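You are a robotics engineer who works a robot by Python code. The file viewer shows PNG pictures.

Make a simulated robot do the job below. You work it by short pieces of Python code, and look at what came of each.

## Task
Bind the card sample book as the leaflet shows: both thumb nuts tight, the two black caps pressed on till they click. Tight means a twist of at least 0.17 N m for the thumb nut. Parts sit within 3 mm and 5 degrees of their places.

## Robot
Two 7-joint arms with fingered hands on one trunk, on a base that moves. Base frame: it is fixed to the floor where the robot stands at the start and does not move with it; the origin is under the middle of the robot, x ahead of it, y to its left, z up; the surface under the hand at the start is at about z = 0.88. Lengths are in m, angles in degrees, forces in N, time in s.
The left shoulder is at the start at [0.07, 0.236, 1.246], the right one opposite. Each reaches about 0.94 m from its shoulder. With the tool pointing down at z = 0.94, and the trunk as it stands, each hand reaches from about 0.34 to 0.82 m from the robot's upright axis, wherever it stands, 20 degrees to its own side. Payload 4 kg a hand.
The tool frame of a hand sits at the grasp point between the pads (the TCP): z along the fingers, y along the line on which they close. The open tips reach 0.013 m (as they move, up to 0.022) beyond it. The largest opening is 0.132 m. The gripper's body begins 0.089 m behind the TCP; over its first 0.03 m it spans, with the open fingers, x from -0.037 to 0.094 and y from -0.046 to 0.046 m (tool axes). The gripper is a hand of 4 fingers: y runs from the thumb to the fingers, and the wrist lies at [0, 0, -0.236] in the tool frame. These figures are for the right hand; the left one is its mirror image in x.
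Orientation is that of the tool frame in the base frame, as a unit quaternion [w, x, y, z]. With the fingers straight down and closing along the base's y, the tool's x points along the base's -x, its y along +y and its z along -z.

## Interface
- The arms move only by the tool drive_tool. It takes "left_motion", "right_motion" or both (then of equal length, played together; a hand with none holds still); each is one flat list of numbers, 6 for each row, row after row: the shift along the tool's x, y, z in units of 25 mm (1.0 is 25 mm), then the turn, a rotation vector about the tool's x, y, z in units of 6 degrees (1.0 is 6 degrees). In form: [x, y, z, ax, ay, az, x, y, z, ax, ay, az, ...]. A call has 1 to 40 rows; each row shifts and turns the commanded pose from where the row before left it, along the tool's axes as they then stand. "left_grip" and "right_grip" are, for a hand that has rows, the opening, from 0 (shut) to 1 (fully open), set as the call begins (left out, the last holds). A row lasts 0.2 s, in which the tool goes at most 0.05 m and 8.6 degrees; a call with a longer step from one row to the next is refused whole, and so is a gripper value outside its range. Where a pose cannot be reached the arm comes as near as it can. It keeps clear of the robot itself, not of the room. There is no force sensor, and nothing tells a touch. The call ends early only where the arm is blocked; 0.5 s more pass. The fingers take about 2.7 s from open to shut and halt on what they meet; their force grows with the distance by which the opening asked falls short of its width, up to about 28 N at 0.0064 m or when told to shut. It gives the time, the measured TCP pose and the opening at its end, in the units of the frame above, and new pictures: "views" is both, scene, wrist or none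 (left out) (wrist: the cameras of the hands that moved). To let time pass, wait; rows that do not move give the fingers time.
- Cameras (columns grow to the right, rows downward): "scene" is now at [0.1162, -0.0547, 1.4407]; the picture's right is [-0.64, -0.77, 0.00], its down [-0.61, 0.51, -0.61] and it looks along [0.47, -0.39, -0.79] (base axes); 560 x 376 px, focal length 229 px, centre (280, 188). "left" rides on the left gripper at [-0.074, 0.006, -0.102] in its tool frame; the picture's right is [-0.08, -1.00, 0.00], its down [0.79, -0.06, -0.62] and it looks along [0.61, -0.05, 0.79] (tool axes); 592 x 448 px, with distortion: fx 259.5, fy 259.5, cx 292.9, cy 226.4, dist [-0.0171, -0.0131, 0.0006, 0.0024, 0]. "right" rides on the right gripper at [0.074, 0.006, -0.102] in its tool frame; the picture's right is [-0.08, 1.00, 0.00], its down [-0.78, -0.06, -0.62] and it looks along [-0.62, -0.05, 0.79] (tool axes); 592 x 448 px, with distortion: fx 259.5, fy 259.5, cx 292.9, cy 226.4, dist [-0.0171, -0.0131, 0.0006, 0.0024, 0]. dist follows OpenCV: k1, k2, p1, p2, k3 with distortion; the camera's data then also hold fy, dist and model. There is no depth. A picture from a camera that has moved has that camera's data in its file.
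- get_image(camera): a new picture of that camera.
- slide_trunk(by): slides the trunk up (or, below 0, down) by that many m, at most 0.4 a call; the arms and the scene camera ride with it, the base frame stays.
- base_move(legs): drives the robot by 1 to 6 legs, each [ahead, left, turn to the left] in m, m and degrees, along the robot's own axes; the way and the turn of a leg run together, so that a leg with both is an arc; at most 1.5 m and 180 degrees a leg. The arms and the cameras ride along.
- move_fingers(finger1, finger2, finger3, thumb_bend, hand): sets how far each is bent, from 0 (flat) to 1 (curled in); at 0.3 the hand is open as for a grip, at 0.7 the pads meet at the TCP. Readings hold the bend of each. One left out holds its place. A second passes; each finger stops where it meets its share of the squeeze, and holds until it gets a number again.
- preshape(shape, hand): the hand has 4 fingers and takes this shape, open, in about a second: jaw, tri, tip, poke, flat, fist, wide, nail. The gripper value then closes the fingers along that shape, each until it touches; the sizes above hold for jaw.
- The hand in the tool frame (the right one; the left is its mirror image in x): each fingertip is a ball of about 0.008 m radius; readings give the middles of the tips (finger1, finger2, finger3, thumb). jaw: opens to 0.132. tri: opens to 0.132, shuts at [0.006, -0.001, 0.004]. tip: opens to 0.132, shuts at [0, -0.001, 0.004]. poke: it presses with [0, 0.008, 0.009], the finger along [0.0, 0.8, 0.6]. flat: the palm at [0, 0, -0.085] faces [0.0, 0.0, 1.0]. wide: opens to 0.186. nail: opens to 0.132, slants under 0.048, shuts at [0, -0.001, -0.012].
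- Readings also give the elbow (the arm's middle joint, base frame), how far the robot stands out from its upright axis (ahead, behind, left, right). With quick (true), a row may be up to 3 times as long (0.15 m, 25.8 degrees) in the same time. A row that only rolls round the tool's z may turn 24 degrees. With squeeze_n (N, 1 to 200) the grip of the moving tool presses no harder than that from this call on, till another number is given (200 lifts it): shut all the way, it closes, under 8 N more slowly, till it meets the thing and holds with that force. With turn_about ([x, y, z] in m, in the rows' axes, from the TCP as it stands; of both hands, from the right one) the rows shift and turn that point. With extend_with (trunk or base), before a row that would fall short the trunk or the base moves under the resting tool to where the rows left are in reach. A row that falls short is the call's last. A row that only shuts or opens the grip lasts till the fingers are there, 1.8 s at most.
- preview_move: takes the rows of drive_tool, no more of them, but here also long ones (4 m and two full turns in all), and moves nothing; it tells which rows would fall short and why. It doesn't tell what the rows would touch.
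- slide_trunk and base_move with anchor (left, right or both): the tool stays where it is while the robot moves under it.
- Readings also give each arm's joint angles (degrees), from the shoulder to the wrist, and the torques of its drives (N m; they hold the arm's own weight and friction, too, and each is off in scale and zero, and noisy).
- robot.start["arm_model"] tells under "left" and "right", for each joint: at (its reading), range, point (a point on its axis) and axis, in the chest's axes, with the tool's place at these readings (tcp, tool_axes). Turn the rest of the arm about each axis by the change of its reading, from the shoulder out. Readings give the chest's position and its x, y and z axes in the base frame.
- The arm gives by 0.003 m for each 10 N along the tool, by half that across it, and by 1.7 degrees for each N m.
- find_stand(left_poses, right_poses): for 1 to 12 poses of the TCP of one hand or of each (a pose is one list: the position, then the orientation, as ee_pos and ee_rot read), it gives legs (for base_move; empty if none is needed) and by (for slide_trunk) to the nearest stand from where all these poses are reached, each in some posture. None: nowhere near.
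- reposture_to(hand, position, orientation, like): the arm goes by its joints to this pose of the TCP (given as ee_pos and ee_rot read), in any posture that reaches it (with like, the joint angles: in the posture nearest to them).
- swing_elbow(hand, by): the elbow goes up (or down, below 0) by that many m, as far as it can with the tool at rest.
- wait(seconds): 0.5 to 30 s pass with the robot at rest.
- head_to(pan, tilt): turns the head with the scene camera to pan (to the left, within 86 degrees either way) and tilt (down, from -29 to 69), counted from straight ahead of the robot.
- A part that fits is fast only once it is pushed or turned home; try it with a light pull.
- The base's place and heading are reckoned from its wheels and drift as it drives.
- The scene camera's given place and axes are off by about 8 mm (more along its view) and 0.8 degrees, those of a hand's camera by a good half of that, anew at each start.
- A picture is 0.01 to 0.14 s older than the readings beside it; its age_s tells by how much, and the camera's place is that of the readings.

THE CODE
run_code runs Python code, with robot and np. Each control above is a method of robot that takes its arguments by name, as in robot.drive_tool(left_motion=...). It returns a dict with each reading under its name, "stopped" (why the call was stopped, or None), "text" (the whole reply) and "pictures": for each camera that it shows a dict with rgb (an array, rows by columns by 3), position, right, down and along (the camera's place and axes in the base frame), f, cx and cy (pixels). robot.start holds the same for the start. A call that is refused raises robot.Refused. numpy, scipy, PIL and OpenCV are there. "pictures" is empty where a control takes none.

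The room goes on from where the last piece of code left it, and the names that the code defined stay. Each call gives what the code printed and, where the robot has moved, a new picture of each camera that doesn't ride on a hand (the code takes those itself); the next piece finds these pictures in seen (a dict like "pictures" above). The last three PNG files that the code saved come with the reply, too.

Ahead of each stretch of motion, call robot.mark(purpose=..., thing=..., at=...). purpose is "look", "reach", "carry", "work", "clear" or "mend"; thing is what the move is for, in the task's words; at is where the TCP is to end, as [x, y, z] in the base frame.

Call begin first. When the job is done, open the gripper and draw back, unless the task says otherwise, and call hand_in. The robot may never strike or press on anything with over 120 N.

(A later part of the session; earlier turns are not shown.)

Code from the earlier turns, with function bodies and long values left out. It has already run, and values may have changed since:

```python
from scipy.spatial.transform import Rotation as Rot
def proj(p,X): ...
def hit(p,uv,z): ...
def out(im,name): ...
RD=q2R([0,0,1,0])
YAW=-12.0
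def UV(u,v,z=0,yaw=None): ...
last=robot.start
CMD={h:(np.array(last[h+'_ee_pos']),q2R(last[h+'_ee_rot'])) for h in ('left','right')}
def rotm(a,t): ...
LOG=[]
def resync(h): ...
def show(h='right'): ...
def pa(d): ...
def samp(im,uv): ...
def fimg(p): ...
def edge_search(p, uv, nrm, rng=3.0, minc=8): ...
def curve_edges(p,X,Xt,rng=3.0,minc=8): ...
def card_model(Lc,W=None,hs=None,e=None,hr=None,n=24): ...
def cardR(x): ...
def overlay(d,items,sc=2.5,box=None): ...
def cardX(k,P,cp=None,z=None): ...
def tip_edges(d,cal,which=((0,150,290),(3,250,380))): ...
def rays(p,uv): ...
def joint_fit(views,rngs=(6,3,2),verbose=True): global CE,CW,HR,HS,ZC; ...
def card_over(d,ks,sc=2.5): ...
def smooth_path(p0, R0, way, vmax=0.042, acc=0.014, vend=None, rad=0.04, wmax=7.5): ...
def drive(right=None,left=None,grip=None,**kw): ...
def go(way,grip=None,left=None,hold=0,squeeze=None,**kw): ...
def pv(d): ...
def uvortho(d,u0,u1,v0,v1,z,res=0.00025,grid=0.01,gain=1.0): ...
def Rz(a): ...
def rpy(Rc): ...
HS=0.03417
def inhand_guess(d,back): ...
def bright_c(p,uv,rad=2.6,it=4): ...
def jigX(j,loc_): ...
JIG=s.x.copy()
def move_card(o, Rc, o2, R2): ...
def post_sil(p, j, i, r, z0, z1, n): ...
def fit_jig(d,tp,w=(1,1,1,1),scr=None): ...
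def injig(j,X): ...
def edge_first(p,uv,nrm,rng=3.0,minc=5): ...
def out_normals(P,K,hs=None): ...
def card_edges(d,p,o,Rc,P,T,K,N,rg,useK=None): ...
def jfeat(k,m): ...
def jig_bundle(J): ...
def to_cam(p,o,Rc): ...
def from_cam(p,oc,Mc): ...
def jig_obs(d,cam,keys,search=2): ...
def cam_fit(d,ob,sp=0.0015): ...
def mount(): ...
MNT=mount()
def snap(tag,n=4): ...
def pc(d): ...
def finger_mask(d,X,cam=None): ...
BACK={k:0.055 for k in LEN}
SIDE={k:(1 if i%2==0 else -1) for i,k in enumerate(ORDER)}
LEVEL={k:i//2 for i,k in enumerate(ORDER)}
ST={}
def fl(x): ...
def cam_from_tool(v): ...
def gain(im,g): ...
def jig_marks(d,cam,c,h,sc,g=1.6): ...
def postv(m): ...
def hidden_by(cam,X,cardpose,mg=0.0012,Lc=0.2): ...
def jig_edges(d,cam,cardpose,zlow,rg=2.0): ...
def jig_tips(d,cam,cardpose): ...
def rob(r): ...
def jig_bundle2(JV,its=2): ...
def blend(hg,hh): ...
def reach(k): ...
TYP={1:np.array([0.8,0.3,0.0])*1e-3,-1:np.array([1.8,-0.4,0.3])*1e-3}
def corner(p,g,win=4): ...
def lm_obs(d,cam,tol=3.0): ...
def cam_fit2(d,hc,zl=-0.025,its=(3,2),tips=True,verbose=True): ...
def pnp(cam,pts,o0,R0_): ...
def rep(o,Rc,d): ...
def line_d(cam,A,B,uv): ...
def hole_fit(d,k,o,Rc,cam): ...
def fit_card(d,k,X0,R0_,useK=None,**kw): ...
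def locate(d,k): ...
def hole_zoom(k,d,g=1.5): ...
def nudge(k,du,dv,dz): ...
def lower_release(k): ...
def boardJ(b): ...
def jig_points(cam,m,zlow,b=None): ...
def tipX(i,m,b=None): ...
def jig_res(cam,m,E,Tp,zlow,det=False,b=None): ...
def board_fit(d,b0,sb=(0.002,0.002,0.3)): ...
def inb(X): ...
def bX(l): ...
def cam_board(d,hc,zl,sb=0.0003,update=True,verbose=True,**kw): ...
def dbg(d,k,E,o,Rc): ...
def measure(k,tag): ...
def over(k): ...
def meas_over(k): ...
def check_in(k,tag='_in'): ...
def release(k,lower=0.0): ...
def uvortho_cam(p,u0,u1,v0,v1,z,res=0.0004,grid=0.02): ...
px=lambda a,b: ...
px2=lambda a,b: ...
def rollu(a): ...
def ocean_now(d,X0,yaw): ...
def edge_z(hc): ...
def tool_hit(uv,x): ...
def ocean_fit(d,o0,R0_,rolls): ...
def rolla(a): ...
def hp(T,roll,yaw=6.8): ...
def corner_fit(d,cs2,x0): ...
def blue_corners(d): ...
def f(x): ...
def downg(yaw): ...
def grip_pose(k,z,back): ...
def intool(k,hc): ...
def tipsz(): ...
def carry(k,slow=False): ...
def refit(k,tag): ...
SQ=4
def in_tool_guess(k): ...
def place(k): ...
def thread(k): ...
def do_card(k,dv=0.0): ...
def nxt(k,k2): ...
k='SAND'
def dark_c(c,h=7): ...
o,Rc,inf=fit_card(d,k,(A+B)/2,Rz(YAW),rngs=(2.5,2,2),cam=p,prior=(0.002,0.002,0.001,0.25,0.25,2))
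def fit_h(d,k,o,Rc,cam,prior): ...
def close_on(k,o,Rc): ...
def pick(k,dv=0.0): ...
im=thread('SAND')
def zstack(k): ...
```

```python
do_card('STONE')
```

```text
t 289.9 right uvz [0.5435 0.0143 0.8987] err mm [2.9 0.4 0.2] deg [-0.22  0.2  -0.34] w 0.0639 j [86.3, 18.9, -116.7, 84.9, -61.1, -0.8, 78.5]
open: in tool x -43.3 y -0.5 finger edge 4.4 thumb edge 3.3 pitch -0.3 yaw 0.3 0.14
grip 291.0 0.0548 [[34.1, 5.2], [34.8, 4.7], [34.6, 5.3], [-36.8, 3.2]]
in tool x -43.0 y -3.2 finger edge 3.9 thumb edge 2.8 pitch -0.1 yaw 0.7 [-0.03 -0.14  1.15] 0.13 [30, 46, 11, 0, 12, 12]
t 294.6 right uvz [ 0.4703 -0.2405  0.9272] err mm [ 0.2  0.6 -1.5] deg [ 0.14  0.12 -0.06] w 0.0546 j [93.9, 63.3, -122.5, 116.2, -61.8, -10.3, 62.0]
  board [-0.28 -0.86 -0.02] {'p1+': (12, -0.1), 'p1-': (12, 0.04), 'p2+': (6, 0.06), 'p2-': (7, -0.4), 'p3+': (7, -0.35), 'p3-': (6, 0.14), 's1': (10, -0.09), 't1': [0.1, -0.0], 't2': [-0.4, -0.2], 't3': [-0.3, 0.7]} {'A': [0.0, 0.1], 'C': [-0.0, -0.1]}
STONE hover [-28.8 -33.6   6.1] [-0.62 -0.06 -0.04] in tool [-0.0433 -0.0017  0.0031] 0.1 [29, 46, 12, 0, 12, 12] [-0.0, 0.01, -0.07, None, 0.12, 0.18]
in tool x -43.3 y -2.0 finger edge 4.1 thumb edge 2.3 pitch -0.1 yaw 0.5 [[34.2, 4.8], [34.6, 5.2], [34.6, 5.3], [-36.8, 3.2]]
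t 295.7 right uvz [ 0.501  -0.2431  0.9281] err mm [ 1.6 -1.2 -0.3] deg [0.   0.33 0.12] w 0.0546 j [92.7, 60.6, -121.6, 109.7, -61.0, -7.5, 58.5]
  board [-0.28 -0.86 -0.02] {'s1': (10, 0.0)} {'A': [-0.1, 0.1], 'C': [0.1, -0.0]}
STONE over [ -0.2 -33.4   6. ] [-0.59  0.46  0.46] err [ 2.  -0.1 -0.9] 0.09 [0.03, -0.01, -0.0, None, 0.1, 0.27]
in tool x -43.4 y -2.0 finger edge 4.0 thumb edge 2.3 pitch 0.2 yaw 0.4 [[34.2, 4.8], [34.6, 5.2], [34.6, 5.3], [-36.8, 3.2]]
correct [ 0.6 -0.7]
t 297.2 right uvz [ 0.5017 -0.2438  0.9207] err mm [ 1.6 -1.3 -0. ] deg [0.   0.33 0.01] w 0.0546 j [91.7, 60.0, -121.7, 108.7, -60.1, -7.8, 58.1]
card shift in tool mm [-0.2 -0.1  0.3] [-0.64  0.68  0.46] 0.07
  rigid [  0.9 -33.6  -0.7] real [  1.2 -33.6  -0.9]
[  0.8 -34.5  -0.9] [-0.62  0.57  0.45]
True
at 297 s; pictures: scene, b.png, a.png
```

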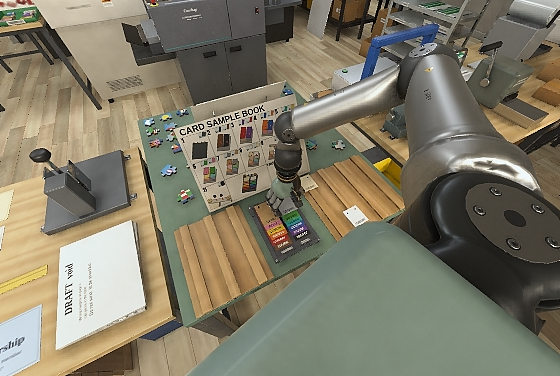

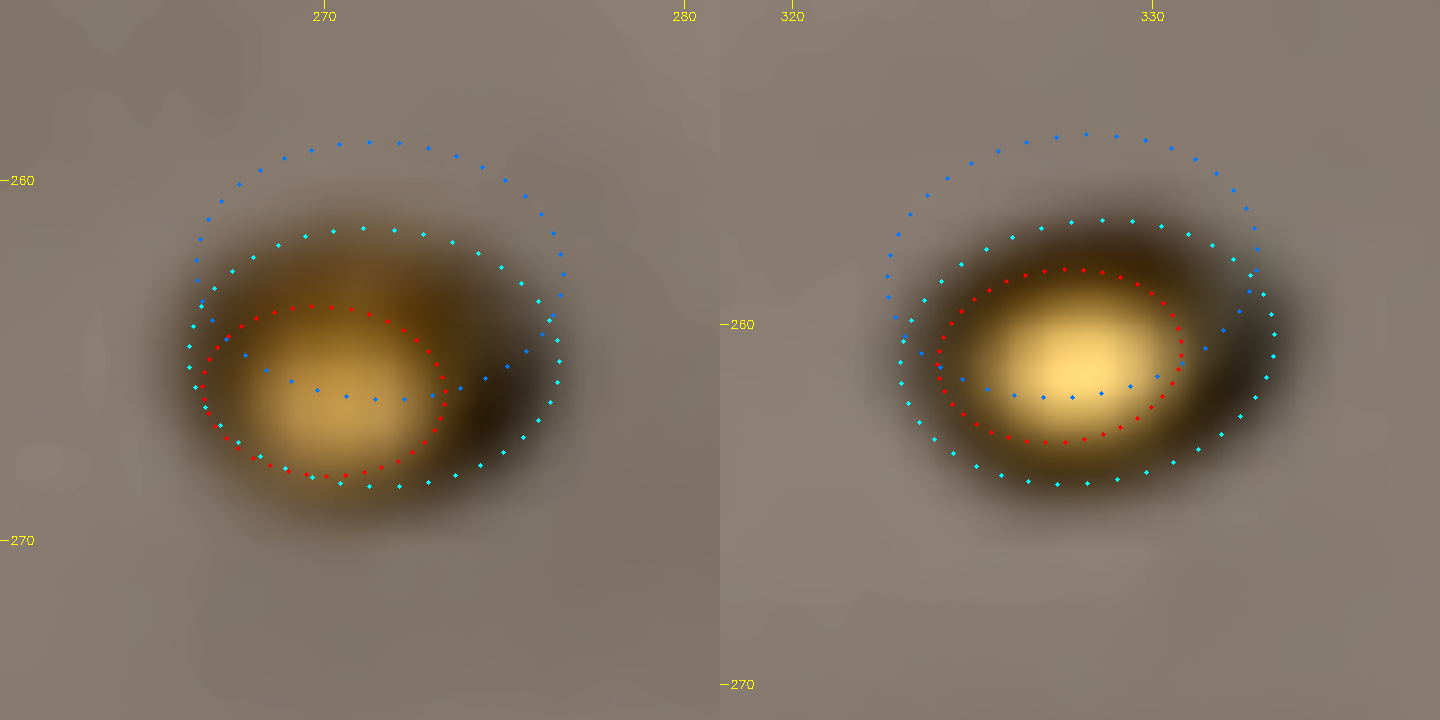

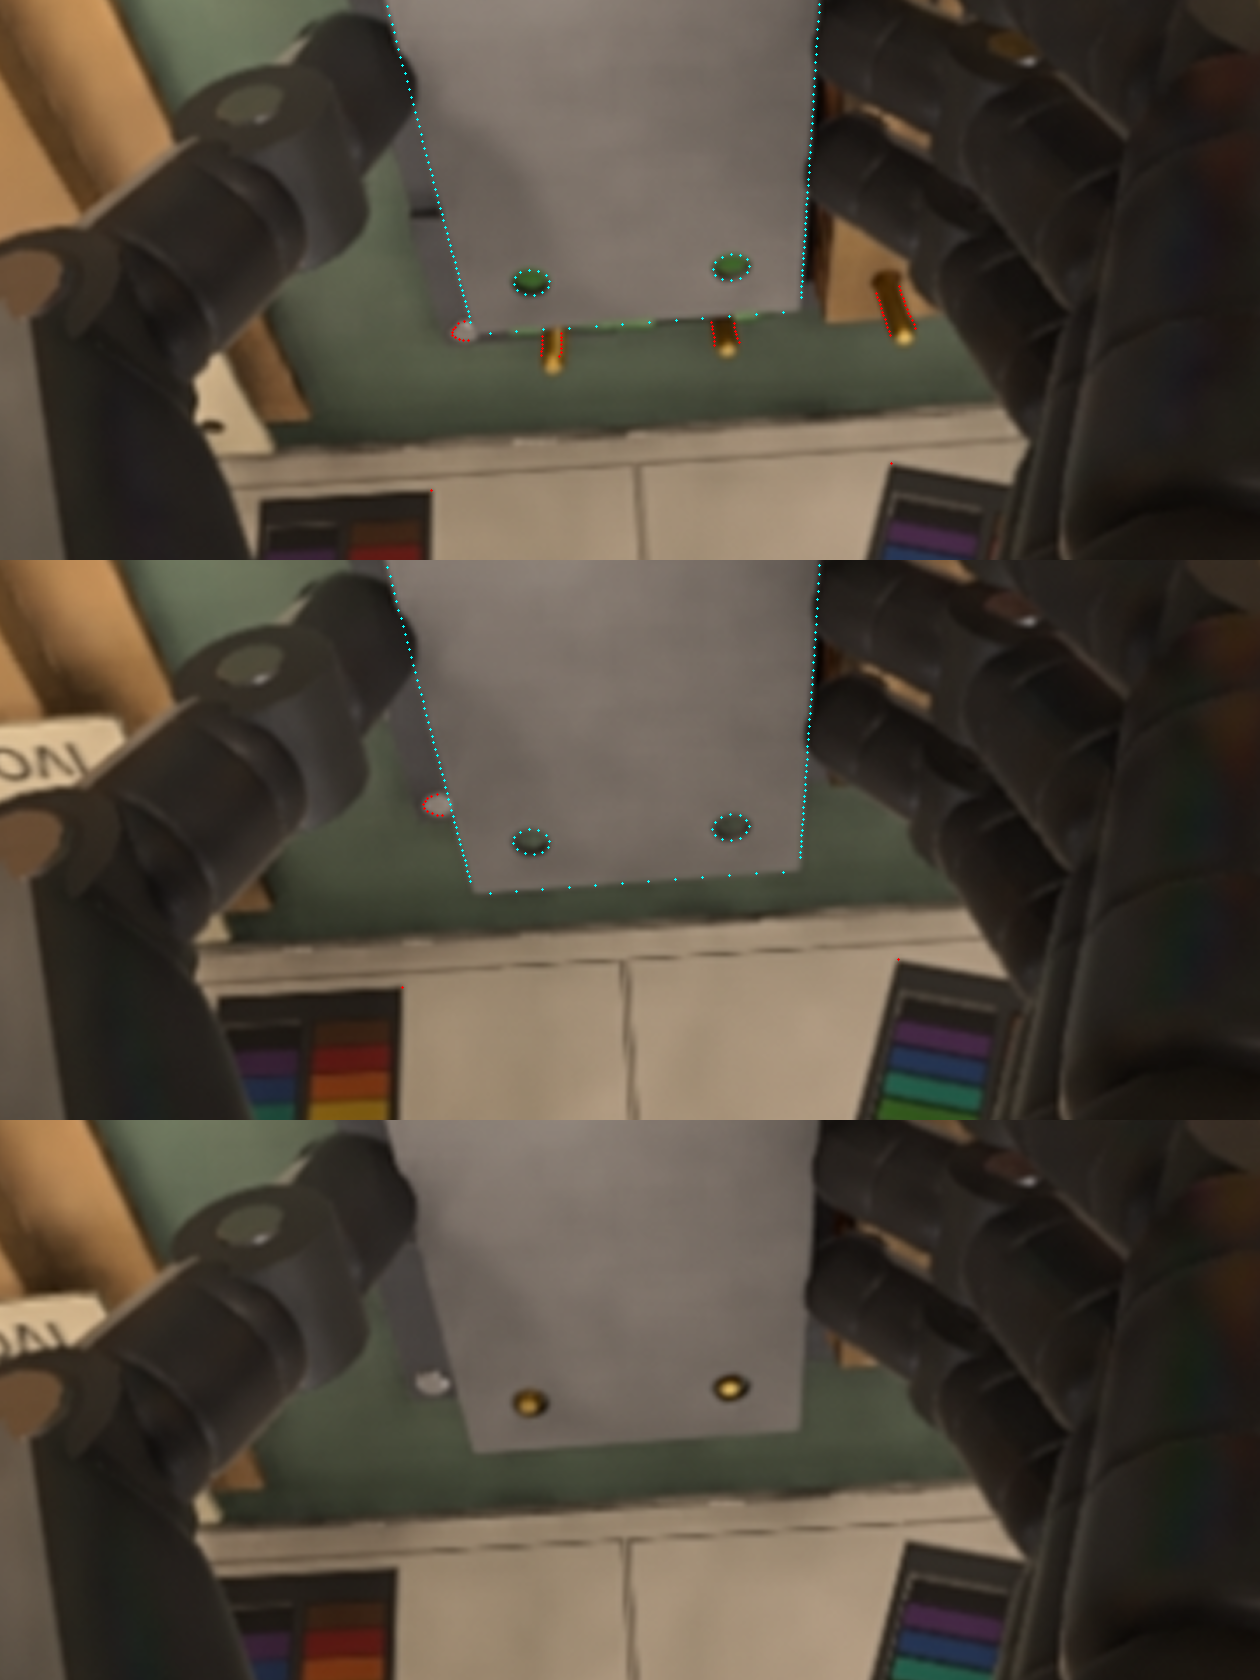

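```python
nxt('STONE','IVORY')
```

```text
STONE lies at [  0.1 -34.8 -15.9] [ 0.    0.08 -1.2 ] 0.08 [60, 60, 10, 0, 0, 0] expected z -15.7 board [ -0.07  -0.77 -24.79]
t 300.3 right uvz [ 0.5567 -0.3708  0.9207] err mm [ 0.5 -1.1 -2.3] deg [ 0.03  0.11 -0.13] w 0.0632 j [92.9, 67.6, -122.8, 91.1, -59.2, 1.3, 35.2]
IVORY at [ 0.5872 -0.3712  0.8969] [-0.1   0.09  0.52] expected [ 0.5872 -0.3708  0.3136] 0.1 [60, 60, 12, 0, 12, 12] [0.01, 0.0, -0.09, None, -0.19, -0.14] 35.0
[[39.3, 4.6], [39.5, 6.4], [38.8, 6.1], [-42.0, 2.9]]
at 300 s; pictures: scene, b.png, a.png
```

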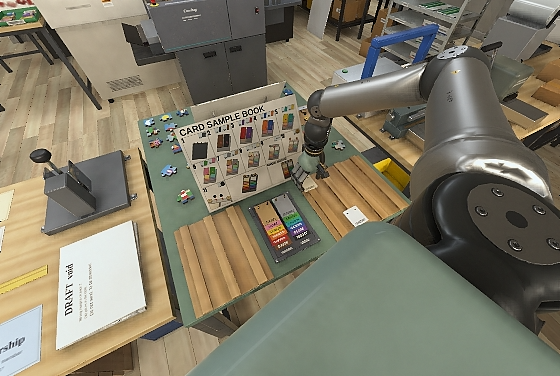

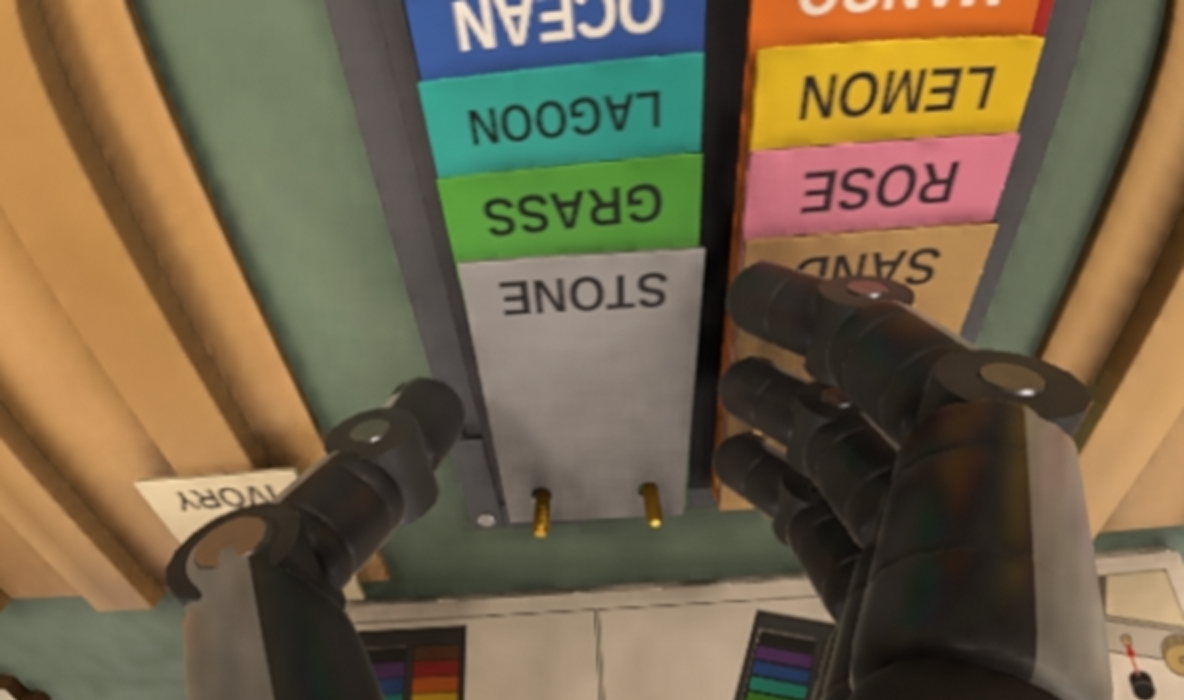

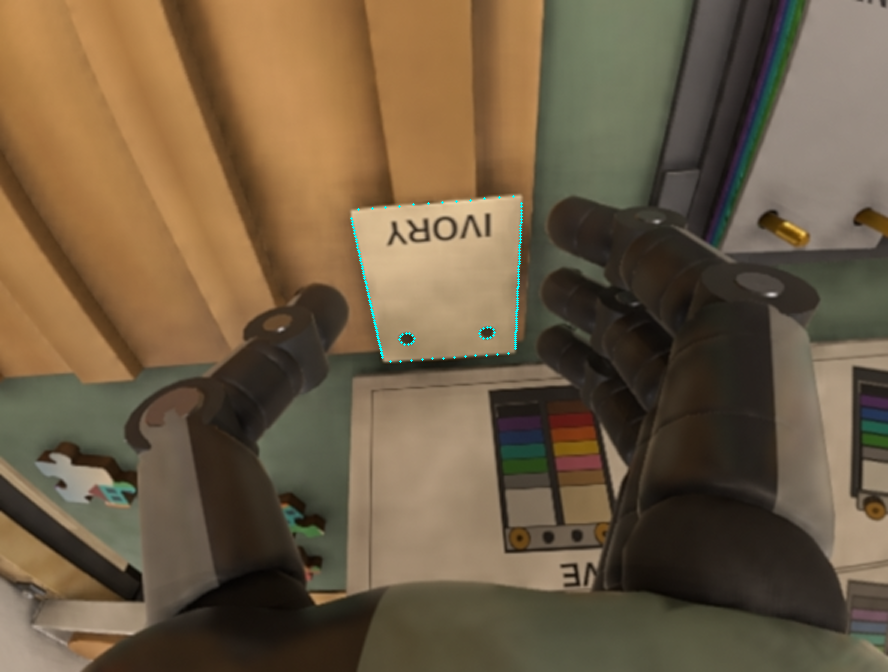

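```python
def carry(k,slow=False):
    p0,R0_=CMD['right']; hc=ST[k]['hc']; ot=MNT[0]+MNT[1].apply(hc[0]); ry=np.degrees((RD*MNT[1]*Rot.from_matrix(hc[1])).as_rotvec())[2]
    Rk=downg(YAW+JIG[3]-ry); tg=(bX(np.array([-0.030,SIDE[k]*HS,0.0078])-TYP[SIDE[k]])-Rk.apply(ot),Rk)
    robot.mark(purpose='carry',thing=k+' card',at=fl(tg[0]+UV(0.03,0,-0.009)))
    via=tg[0]+UV(-0.008,0,0.016)
    go([(np.array([p0[0],p0[1],0.948]),R0_),(via,tg[1]),tg],acc=0.010,rad=0.025,vend=0.004,hold=1)
    im=measure(k,'_hov'); print(intool(k,ST[k]['hc']),tipsz()); return im
BACK['IVORY']=0.027
do_card('IVORY')
```

```text
t 301.3 right uvz [ 0.5604 -0.371   0.899 ] err mm [-0.  -0.3  0.2] deg [-0.08 -0.01  0.12] w 0.0631 j [89.5, 65.6, -123.0, 87.8, -55.9, 1.7, 34.0]
open: in tool x -27.0 y -0.0 finger edge 3.6 thumb edge 2.4 pitch -0.0 yaw -0.2 0.08
grip 302.5 0.055 [[33.8, 5.7], [33.2, 5.1], [34.1, 5.5], [-37.7, 2.4]]
in tool x -27.5 y -2.6 finger edge 2.8 thumb edge 1.9 pitch -0.1 yaw 0.6 [ 0.08 -0.15  1.08] 0.09 [14, 44, 12, 0, 12, 12]
at 303 s; pictures: scene, a.png
```

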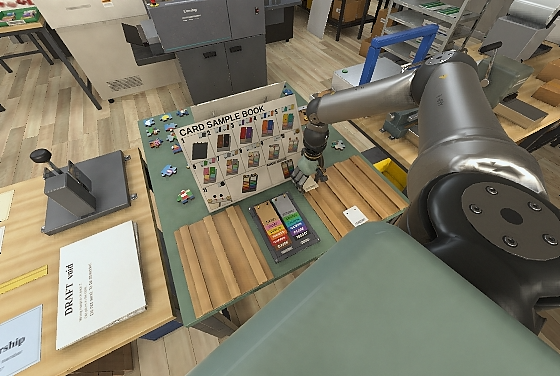

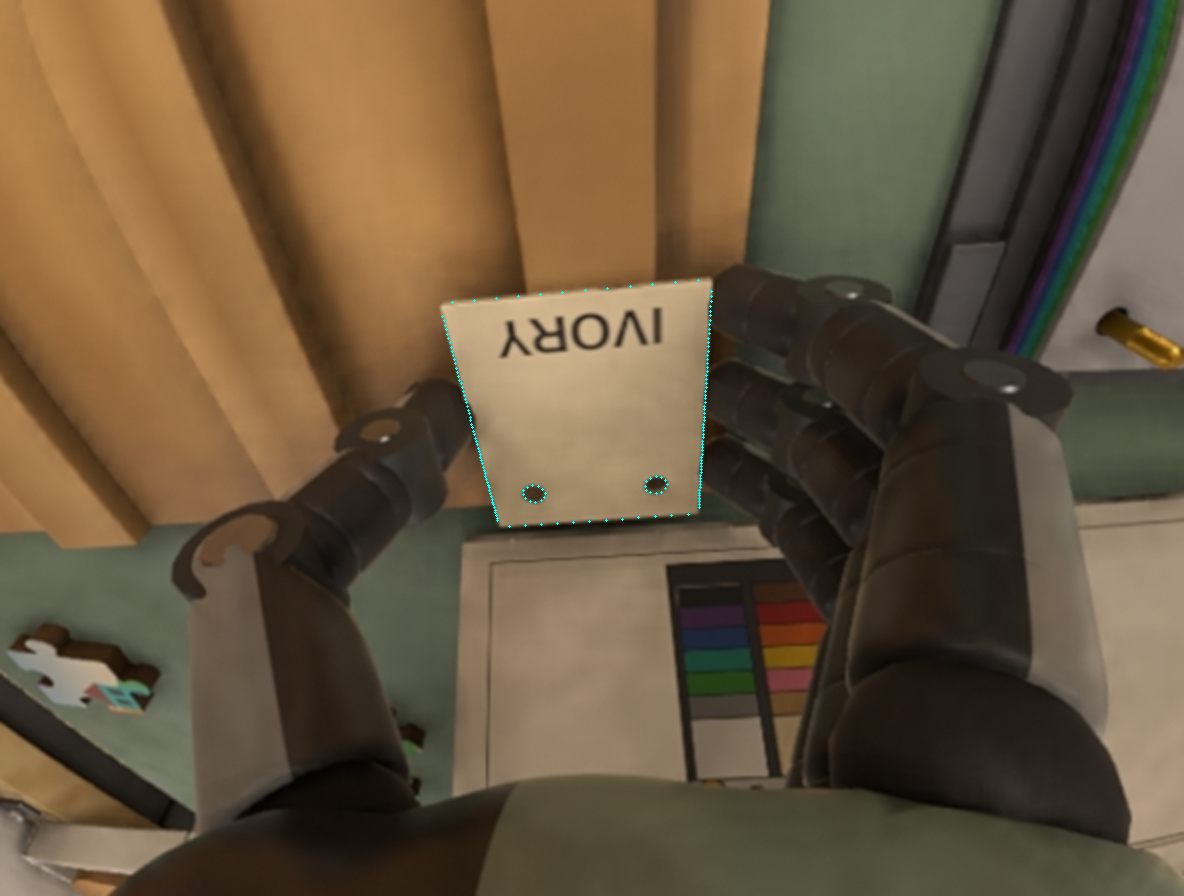

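```python
k='IVORY'; P,Rr=CMD['right']; robot.mark(purpose='carry',thing='IVORY card',at=fl(bX([-0.027,HS,0.003])))
drive([(P+[0,0,z],Rr) for z in (0.001,0.003,0.005,0.006,0.006,0.006)])
d,hc,inf=refit(k,'_lift')
```

```text
303.8 in tool x -27.5 y -2.5 finger edge 2.8 thumb edge 2.5 pitch 0.0 yaw 0.6 0.11 0.0549 [[33.8, 5.7], [33.2, 5.1], [34.1, 5.5], [-37.6, 3.8]]
at 304 s; pictures: scene
```

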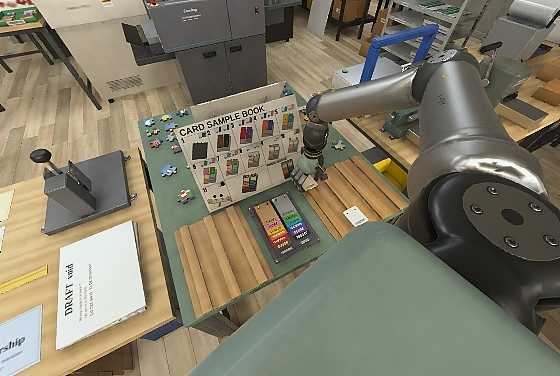

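```python
ST[k]['hc']=ST[k]['hg']=hc; place('IVORY')
```

```text
t 306.2 right uvz [ 0.4865 -0.1736  0.9269] err mm [ 0.5  0.4 -1.1] deg [ 0.04 -0.01  0.11] w 0.0549 j [90.1, 51.9, -118.2, 112.3, -62.6, -10.0, 69.8]
  board [-0.04 -0.74 -0.03] {'p0+': (9, 1.13), 'p0-': (9, 0.17), 'p1+': (9, -0.11), 'p1-': (9, -0.09), 'p2+': (9, -0.02), 'p2-': (9, 0.06), 's0': (16, -0.01), 't0': [0.1, -0.7], 't1': [-0.2, -0.2], 't2': [-0.2, 0.1]} {'A': [-0.0, -0.0], 'B': [-0.0, 0.0]}
IVORY hover [-29.9  35.5   5.7] [ 0.53 -0.14  0.72] in tool [-0.0275 -0.0022  0.0026] 0.07 [18, 43, 12, 0, 12, 12] [-0.0, -0.01, 0.08, None, -0.04, -0.0]
in tool x -27.5 y -2.5 finger edge 2.9 thumb edge 2.5 pitch -0.1 yaw 0.6 [[33.8, 5.7], [33.2, 5.1], [34.1, 5.5], [-37.6, 3.8]]
t 307.2 right uvz [ 0.5178 -0.1756  0.9271] err mm [ 2.5 -1.  -0.8] deg [-0.09  0.1  -0.06] w 0.0549 j [90.1, 50.3, -117.2, 106.3, -62.8, -6.9, 66.6]
  board [-0.03 -0.76 -0.03] {'t2': [4.5, -5.1]} {'A': [-0.0, 0.1], 'B': [0.0, -0.0]}
IVORY over [ 0.3 33.   6.6] [0.61 0.17 0.04] err [ 1.9  0.2 -0.9] 0.07 [0.02, -0.0, 0.05, None, -0.05, -0.12]
in tool x -27.6 y -2.5 finger edge 2.8 thumb edge 2.4 pitch 0.1 yaw 0.6 [[33.8, 5.7], [33.2, 5.1], [34.1, 5.5], [-37.6, 3.8]]
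correct [-0.6  1.4]
t 308.7 right uvz [ 0.5159 -0.1732  0.9194] err mm [ 1.1  0.  -0.3] deg [-0.09  0.1   0.06] w 0.0548 j [89.1, 49.7, -117.3, 105.8, -62.1, -7.6, 66.7]
card shift in tool mm [ 0.1  0.1 -2.7] [ 1.7  -4.23  0.47] 0.06
  rigid [ 1.8 36.6 -2. ] real [ 1.8 36.6  0.7]
[ 1.7 35.9  0.7] [ 1.67 -4.24  0.45]
False
at 309 s; pictures: scene, b.png, a.png
```

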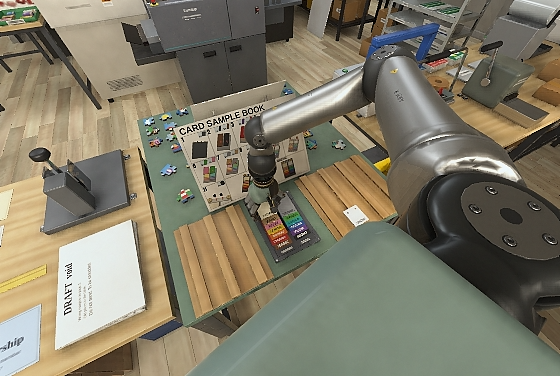

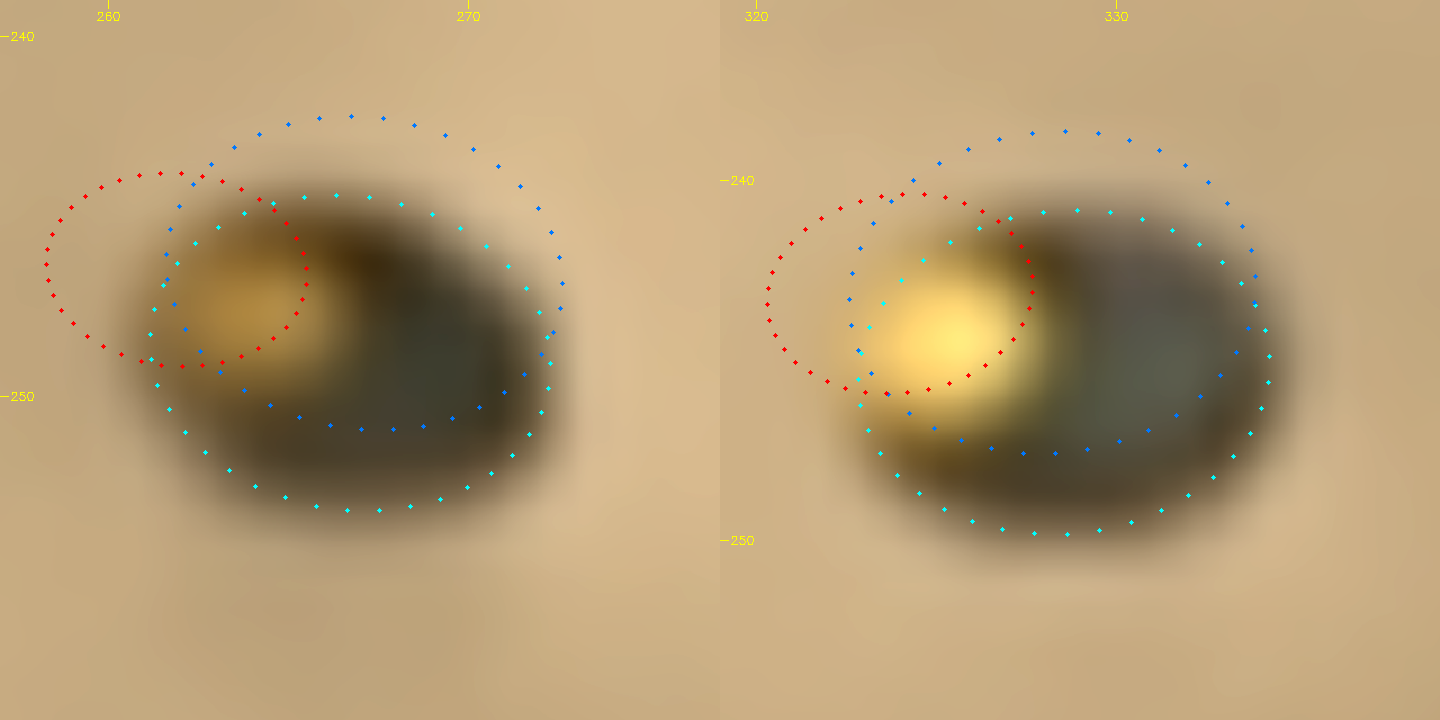

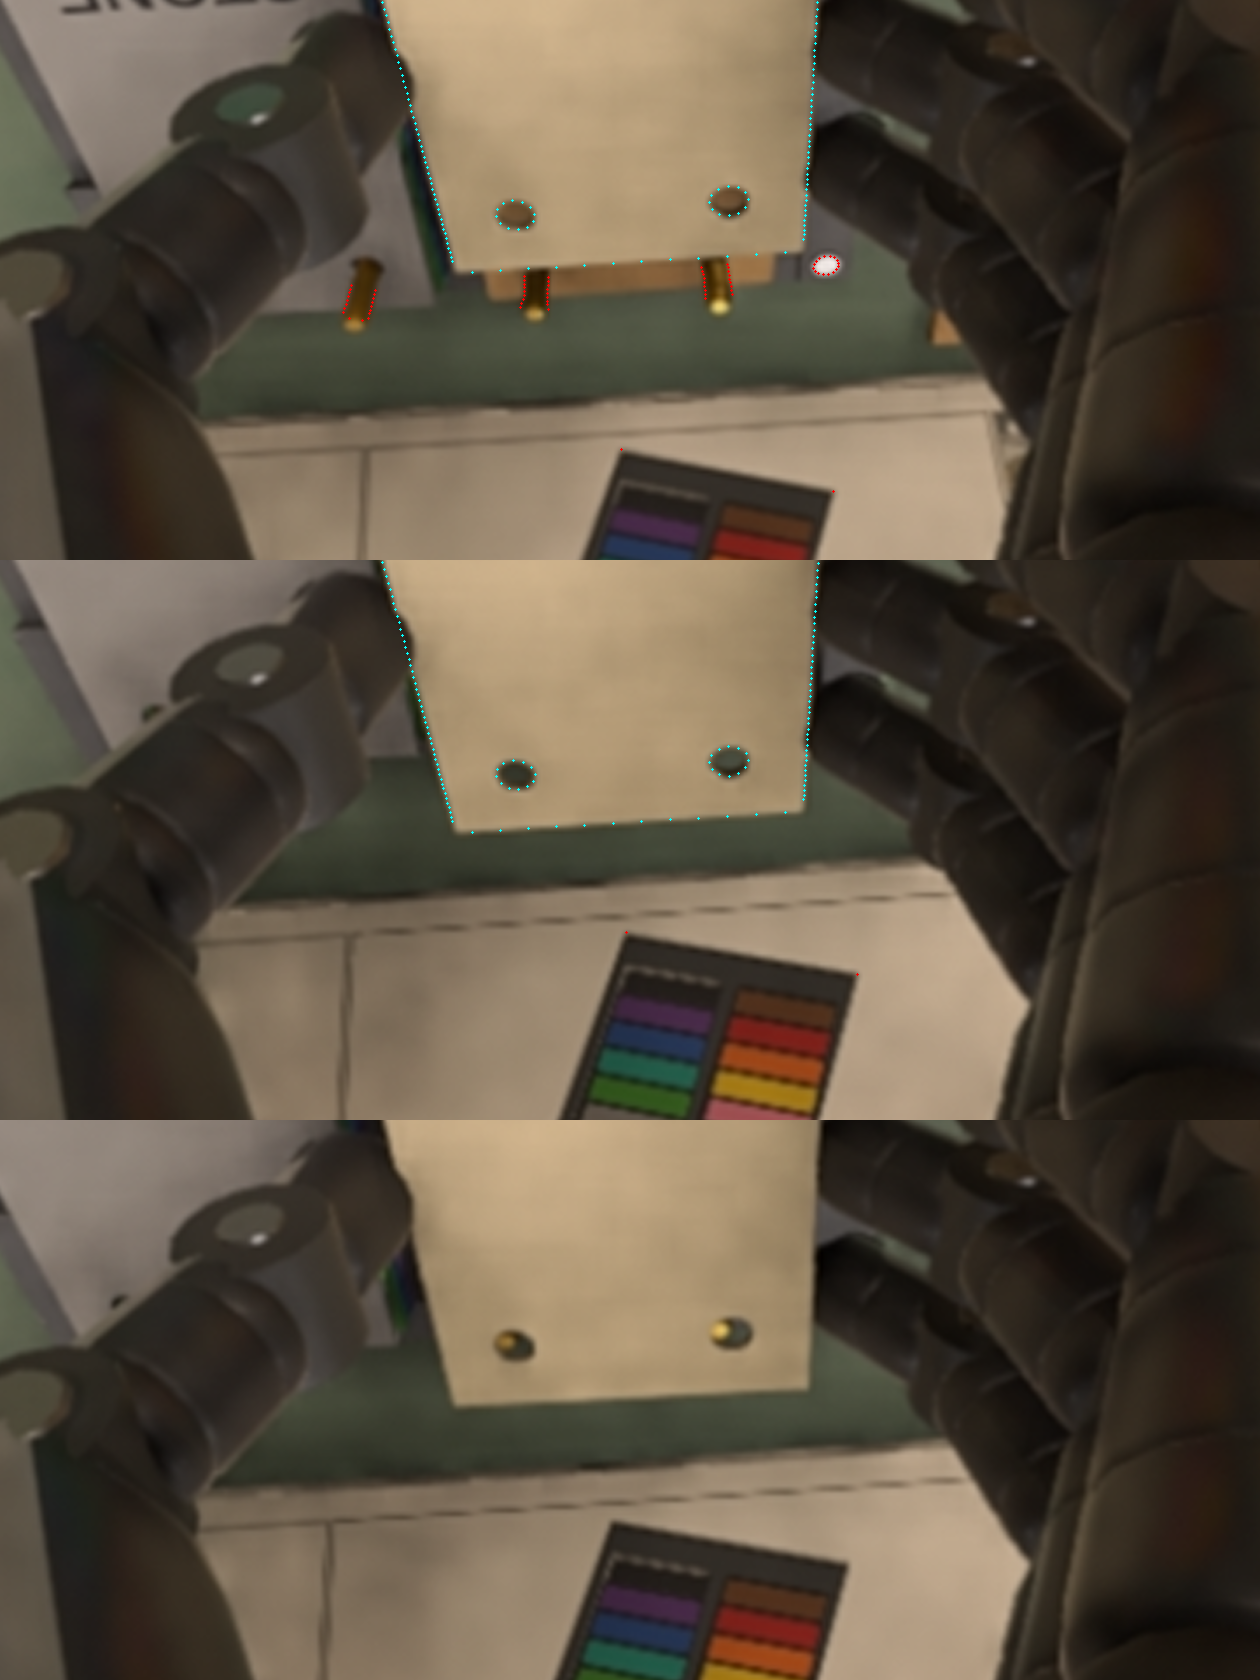

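```python
nudge('IVORY',-0.0002,-0.0017,0.0); print(tipsz(),ST['IVORY']['real'])
```

```text
t 309.8 right uvz [ 0.5147 -0.1749  0.9183] err mm [ 0.1  0.  -1.4] deg [-0.09  0.1  -0.06] w 0.0545 j [89.1, 50.0, -117.3, 105.9, -62.0, -7.7, 66.4]
card shift in tool mm [ 0.5  0.6 -4.2] [ 2.98 -6.21  0.8 ] 0.06
  rigid [-2.5 33.6 -0.8] real [-3.  34.1  3.4]
[-3.  33.3  3.4] [ 2.99 -6.31  0.85]
[-3.  33.3  3.4] [ 2.99 -6.31  0.85]
[[33.8, 5.7], [33.2, 5.1], [34.1, 5.5], [-37.6, 3.8]] [-0.00298169  0.03410716  0.00340534]
at 310 s; pictures: scene, b.png, a.png
```

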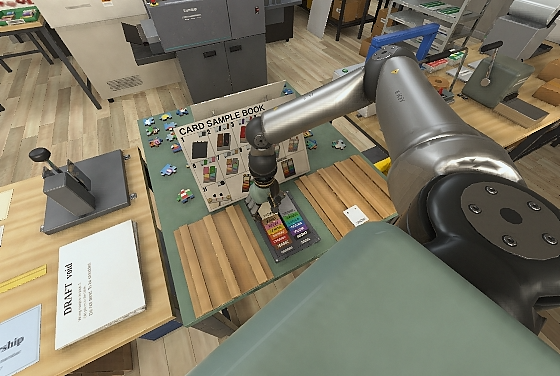

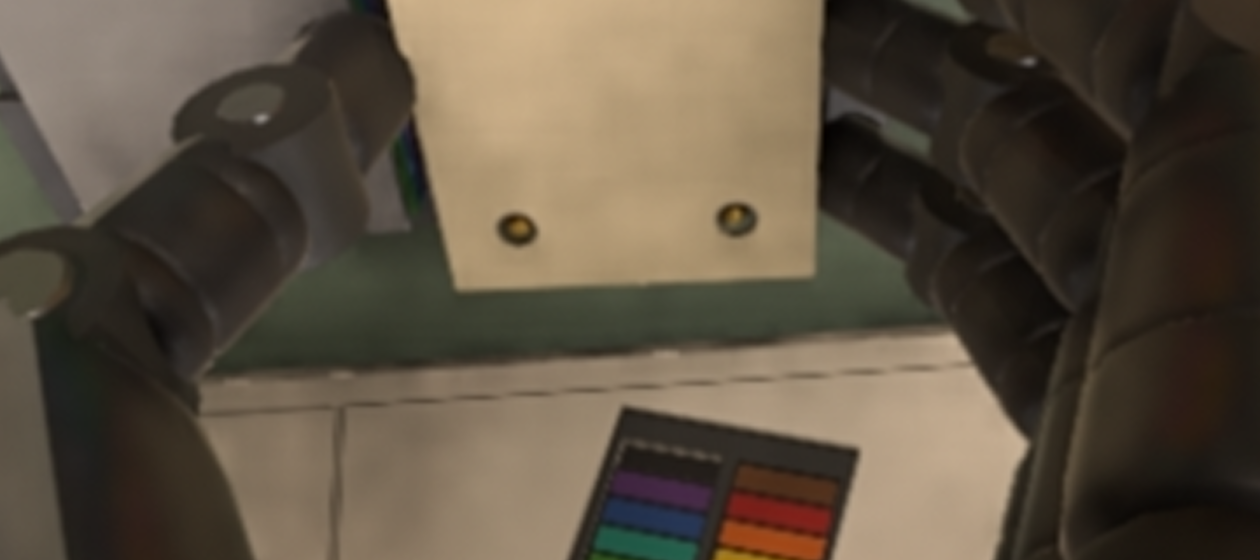

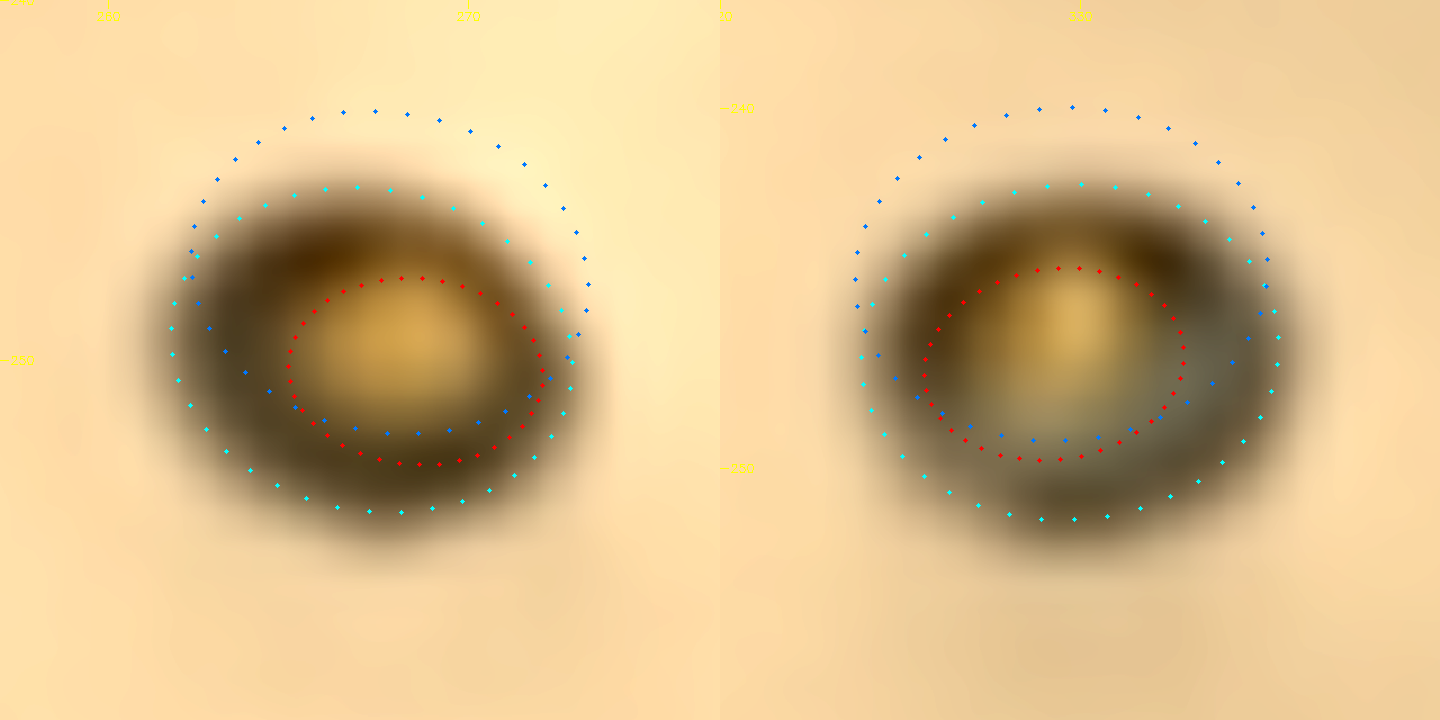

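```python
P,Rr=CMD['right']; robot.mark(purpose='mend',thing='IVORY card',at=fl(P+UV(0.0013,0,0)))
drive([(P+UV(0.0009,0,0.0003),Rr),(P+UV(0.0014,0,0.0002),Rr),(P+UV(0.0014,0,0),Rr)]); show()
im=check_in('IVORY','_n2'); out(im,'a.png'); print(tipsz())
```

```text
t 310.6 right uvz [ 0.5171 -0.1754  0.919 ] err mm [ 1.1 -0.5 -0.7] deg [-0.09  0.1   0.06] w 0.0542 j [89.0, 49.9, -117.3, 105.3, -62.0, -7.4, 66.0]
card shift in tool mm [ 0.5  0.6 -4.3] [ 2.84 -6.26  0.77] 0.06
  rigid [ 2.  33.6 -2.2] real [ 1.5 34.1  2.2]
[ 1.5 33.3  2.2] [ 2.89 -6.3   0.75]
[[33.8, 5.7], [33.2, 5.1], [34.1, 5.5], [-37.6, 3.8]]
at 311 s; pictures: scene, b.png, a.png
```

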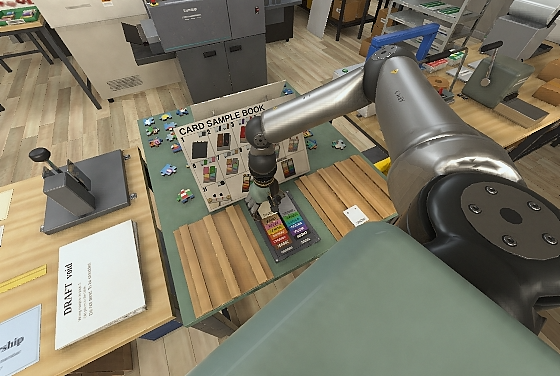

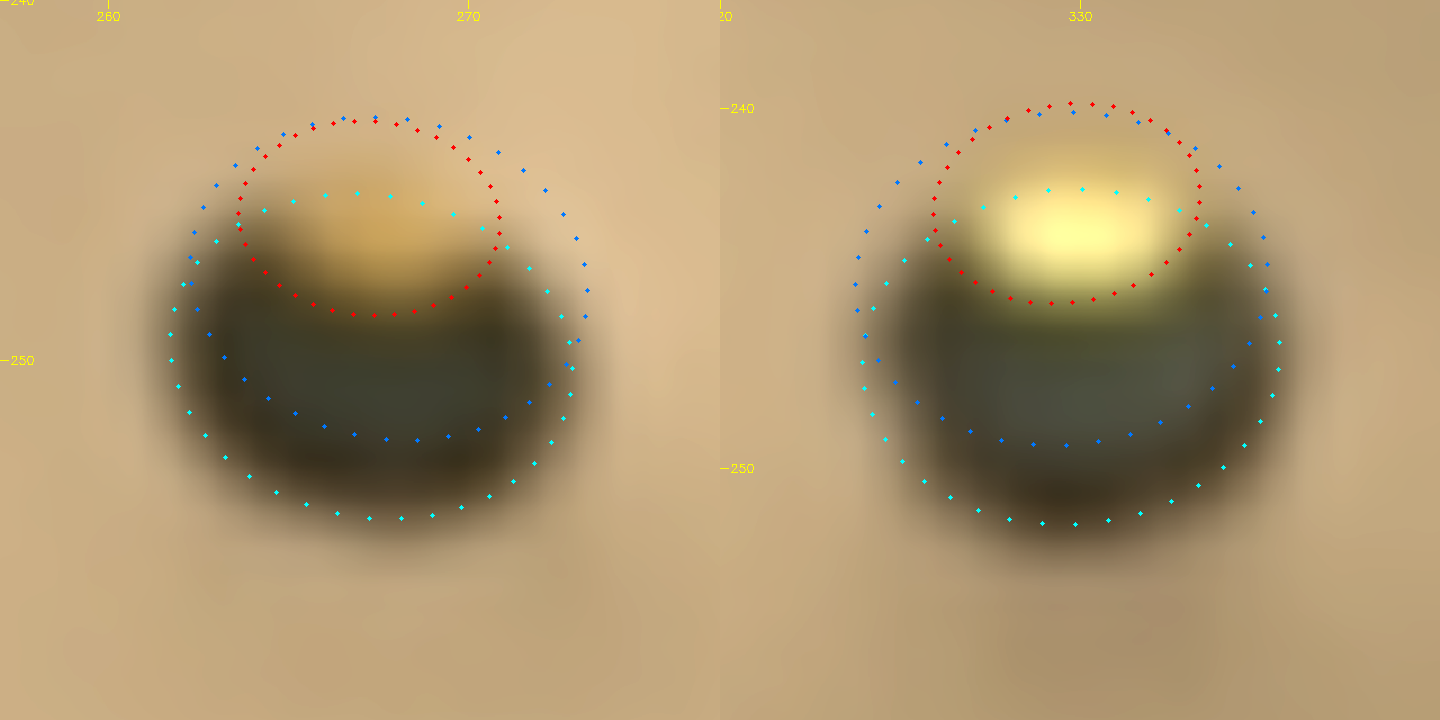

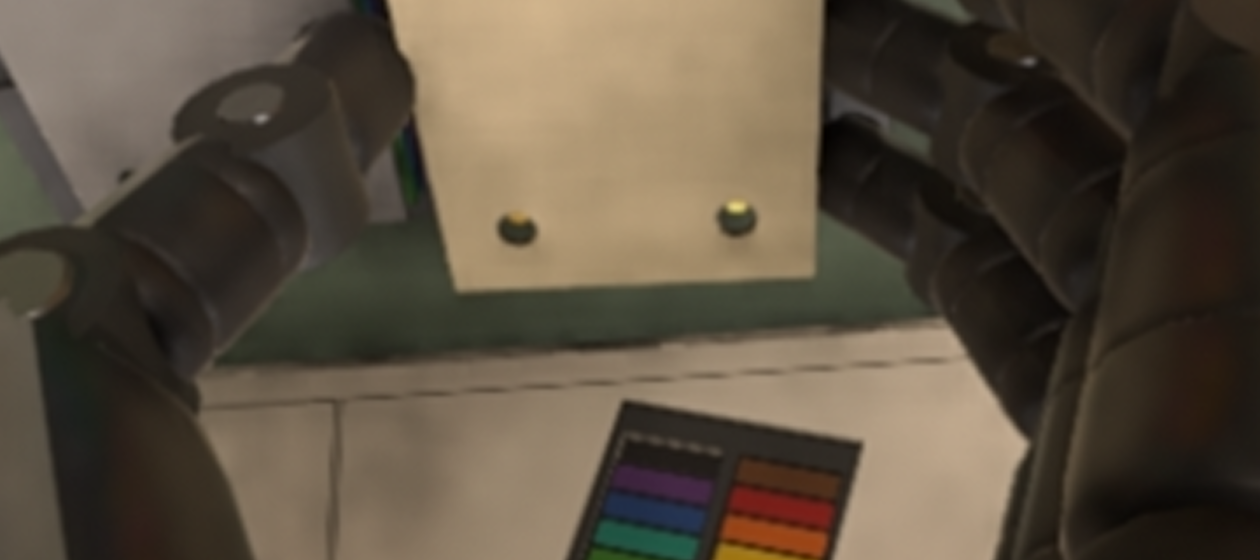

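```python
P,Rr=CMD['right']; robot.mark(purpose='mend',thing='IVORY card',at=fl(P+UV(-0.0007,0,-0.0027)))
drive([(P+UV(-0.0007,0,0),Rr),(P+UV(-0.0007,0,-0.0008),Rr),(P+UV(-0.0007,0,-0.0018),Rr),(P+UV(-0.0007,0,-0.0027),Rr)]); show()
im=check_in('IVORY','_n3'); out(im,'a.png'); print(tipsz())
```

```text
t 311.5 right uvz [ 0.5166 -0.1737  0.9166] err mm [ 1.3  1.3 -0.4] deg [-0.09  0.1  -0.06] w 0.0542 j [88.7, 49.8, -117.3, 105.3, -61.8, -7.7, 66.1]
card shift in tool mm [-0.   0.7 -4.4] [ 3.05 -6.45  0.85] 0.08
  rigid [-0.1 34.2 -3.1] real [-0.1 34.8  1.3]
[-0.1 34.   1.3] [ 3.04 -6.54  0.91]
[[33.8, 5.7], [33.2, 5.1], [34.1, 5.5], [-37.6, 3.8]]
at 312 s; pictures: scene, b.png, a.png
```

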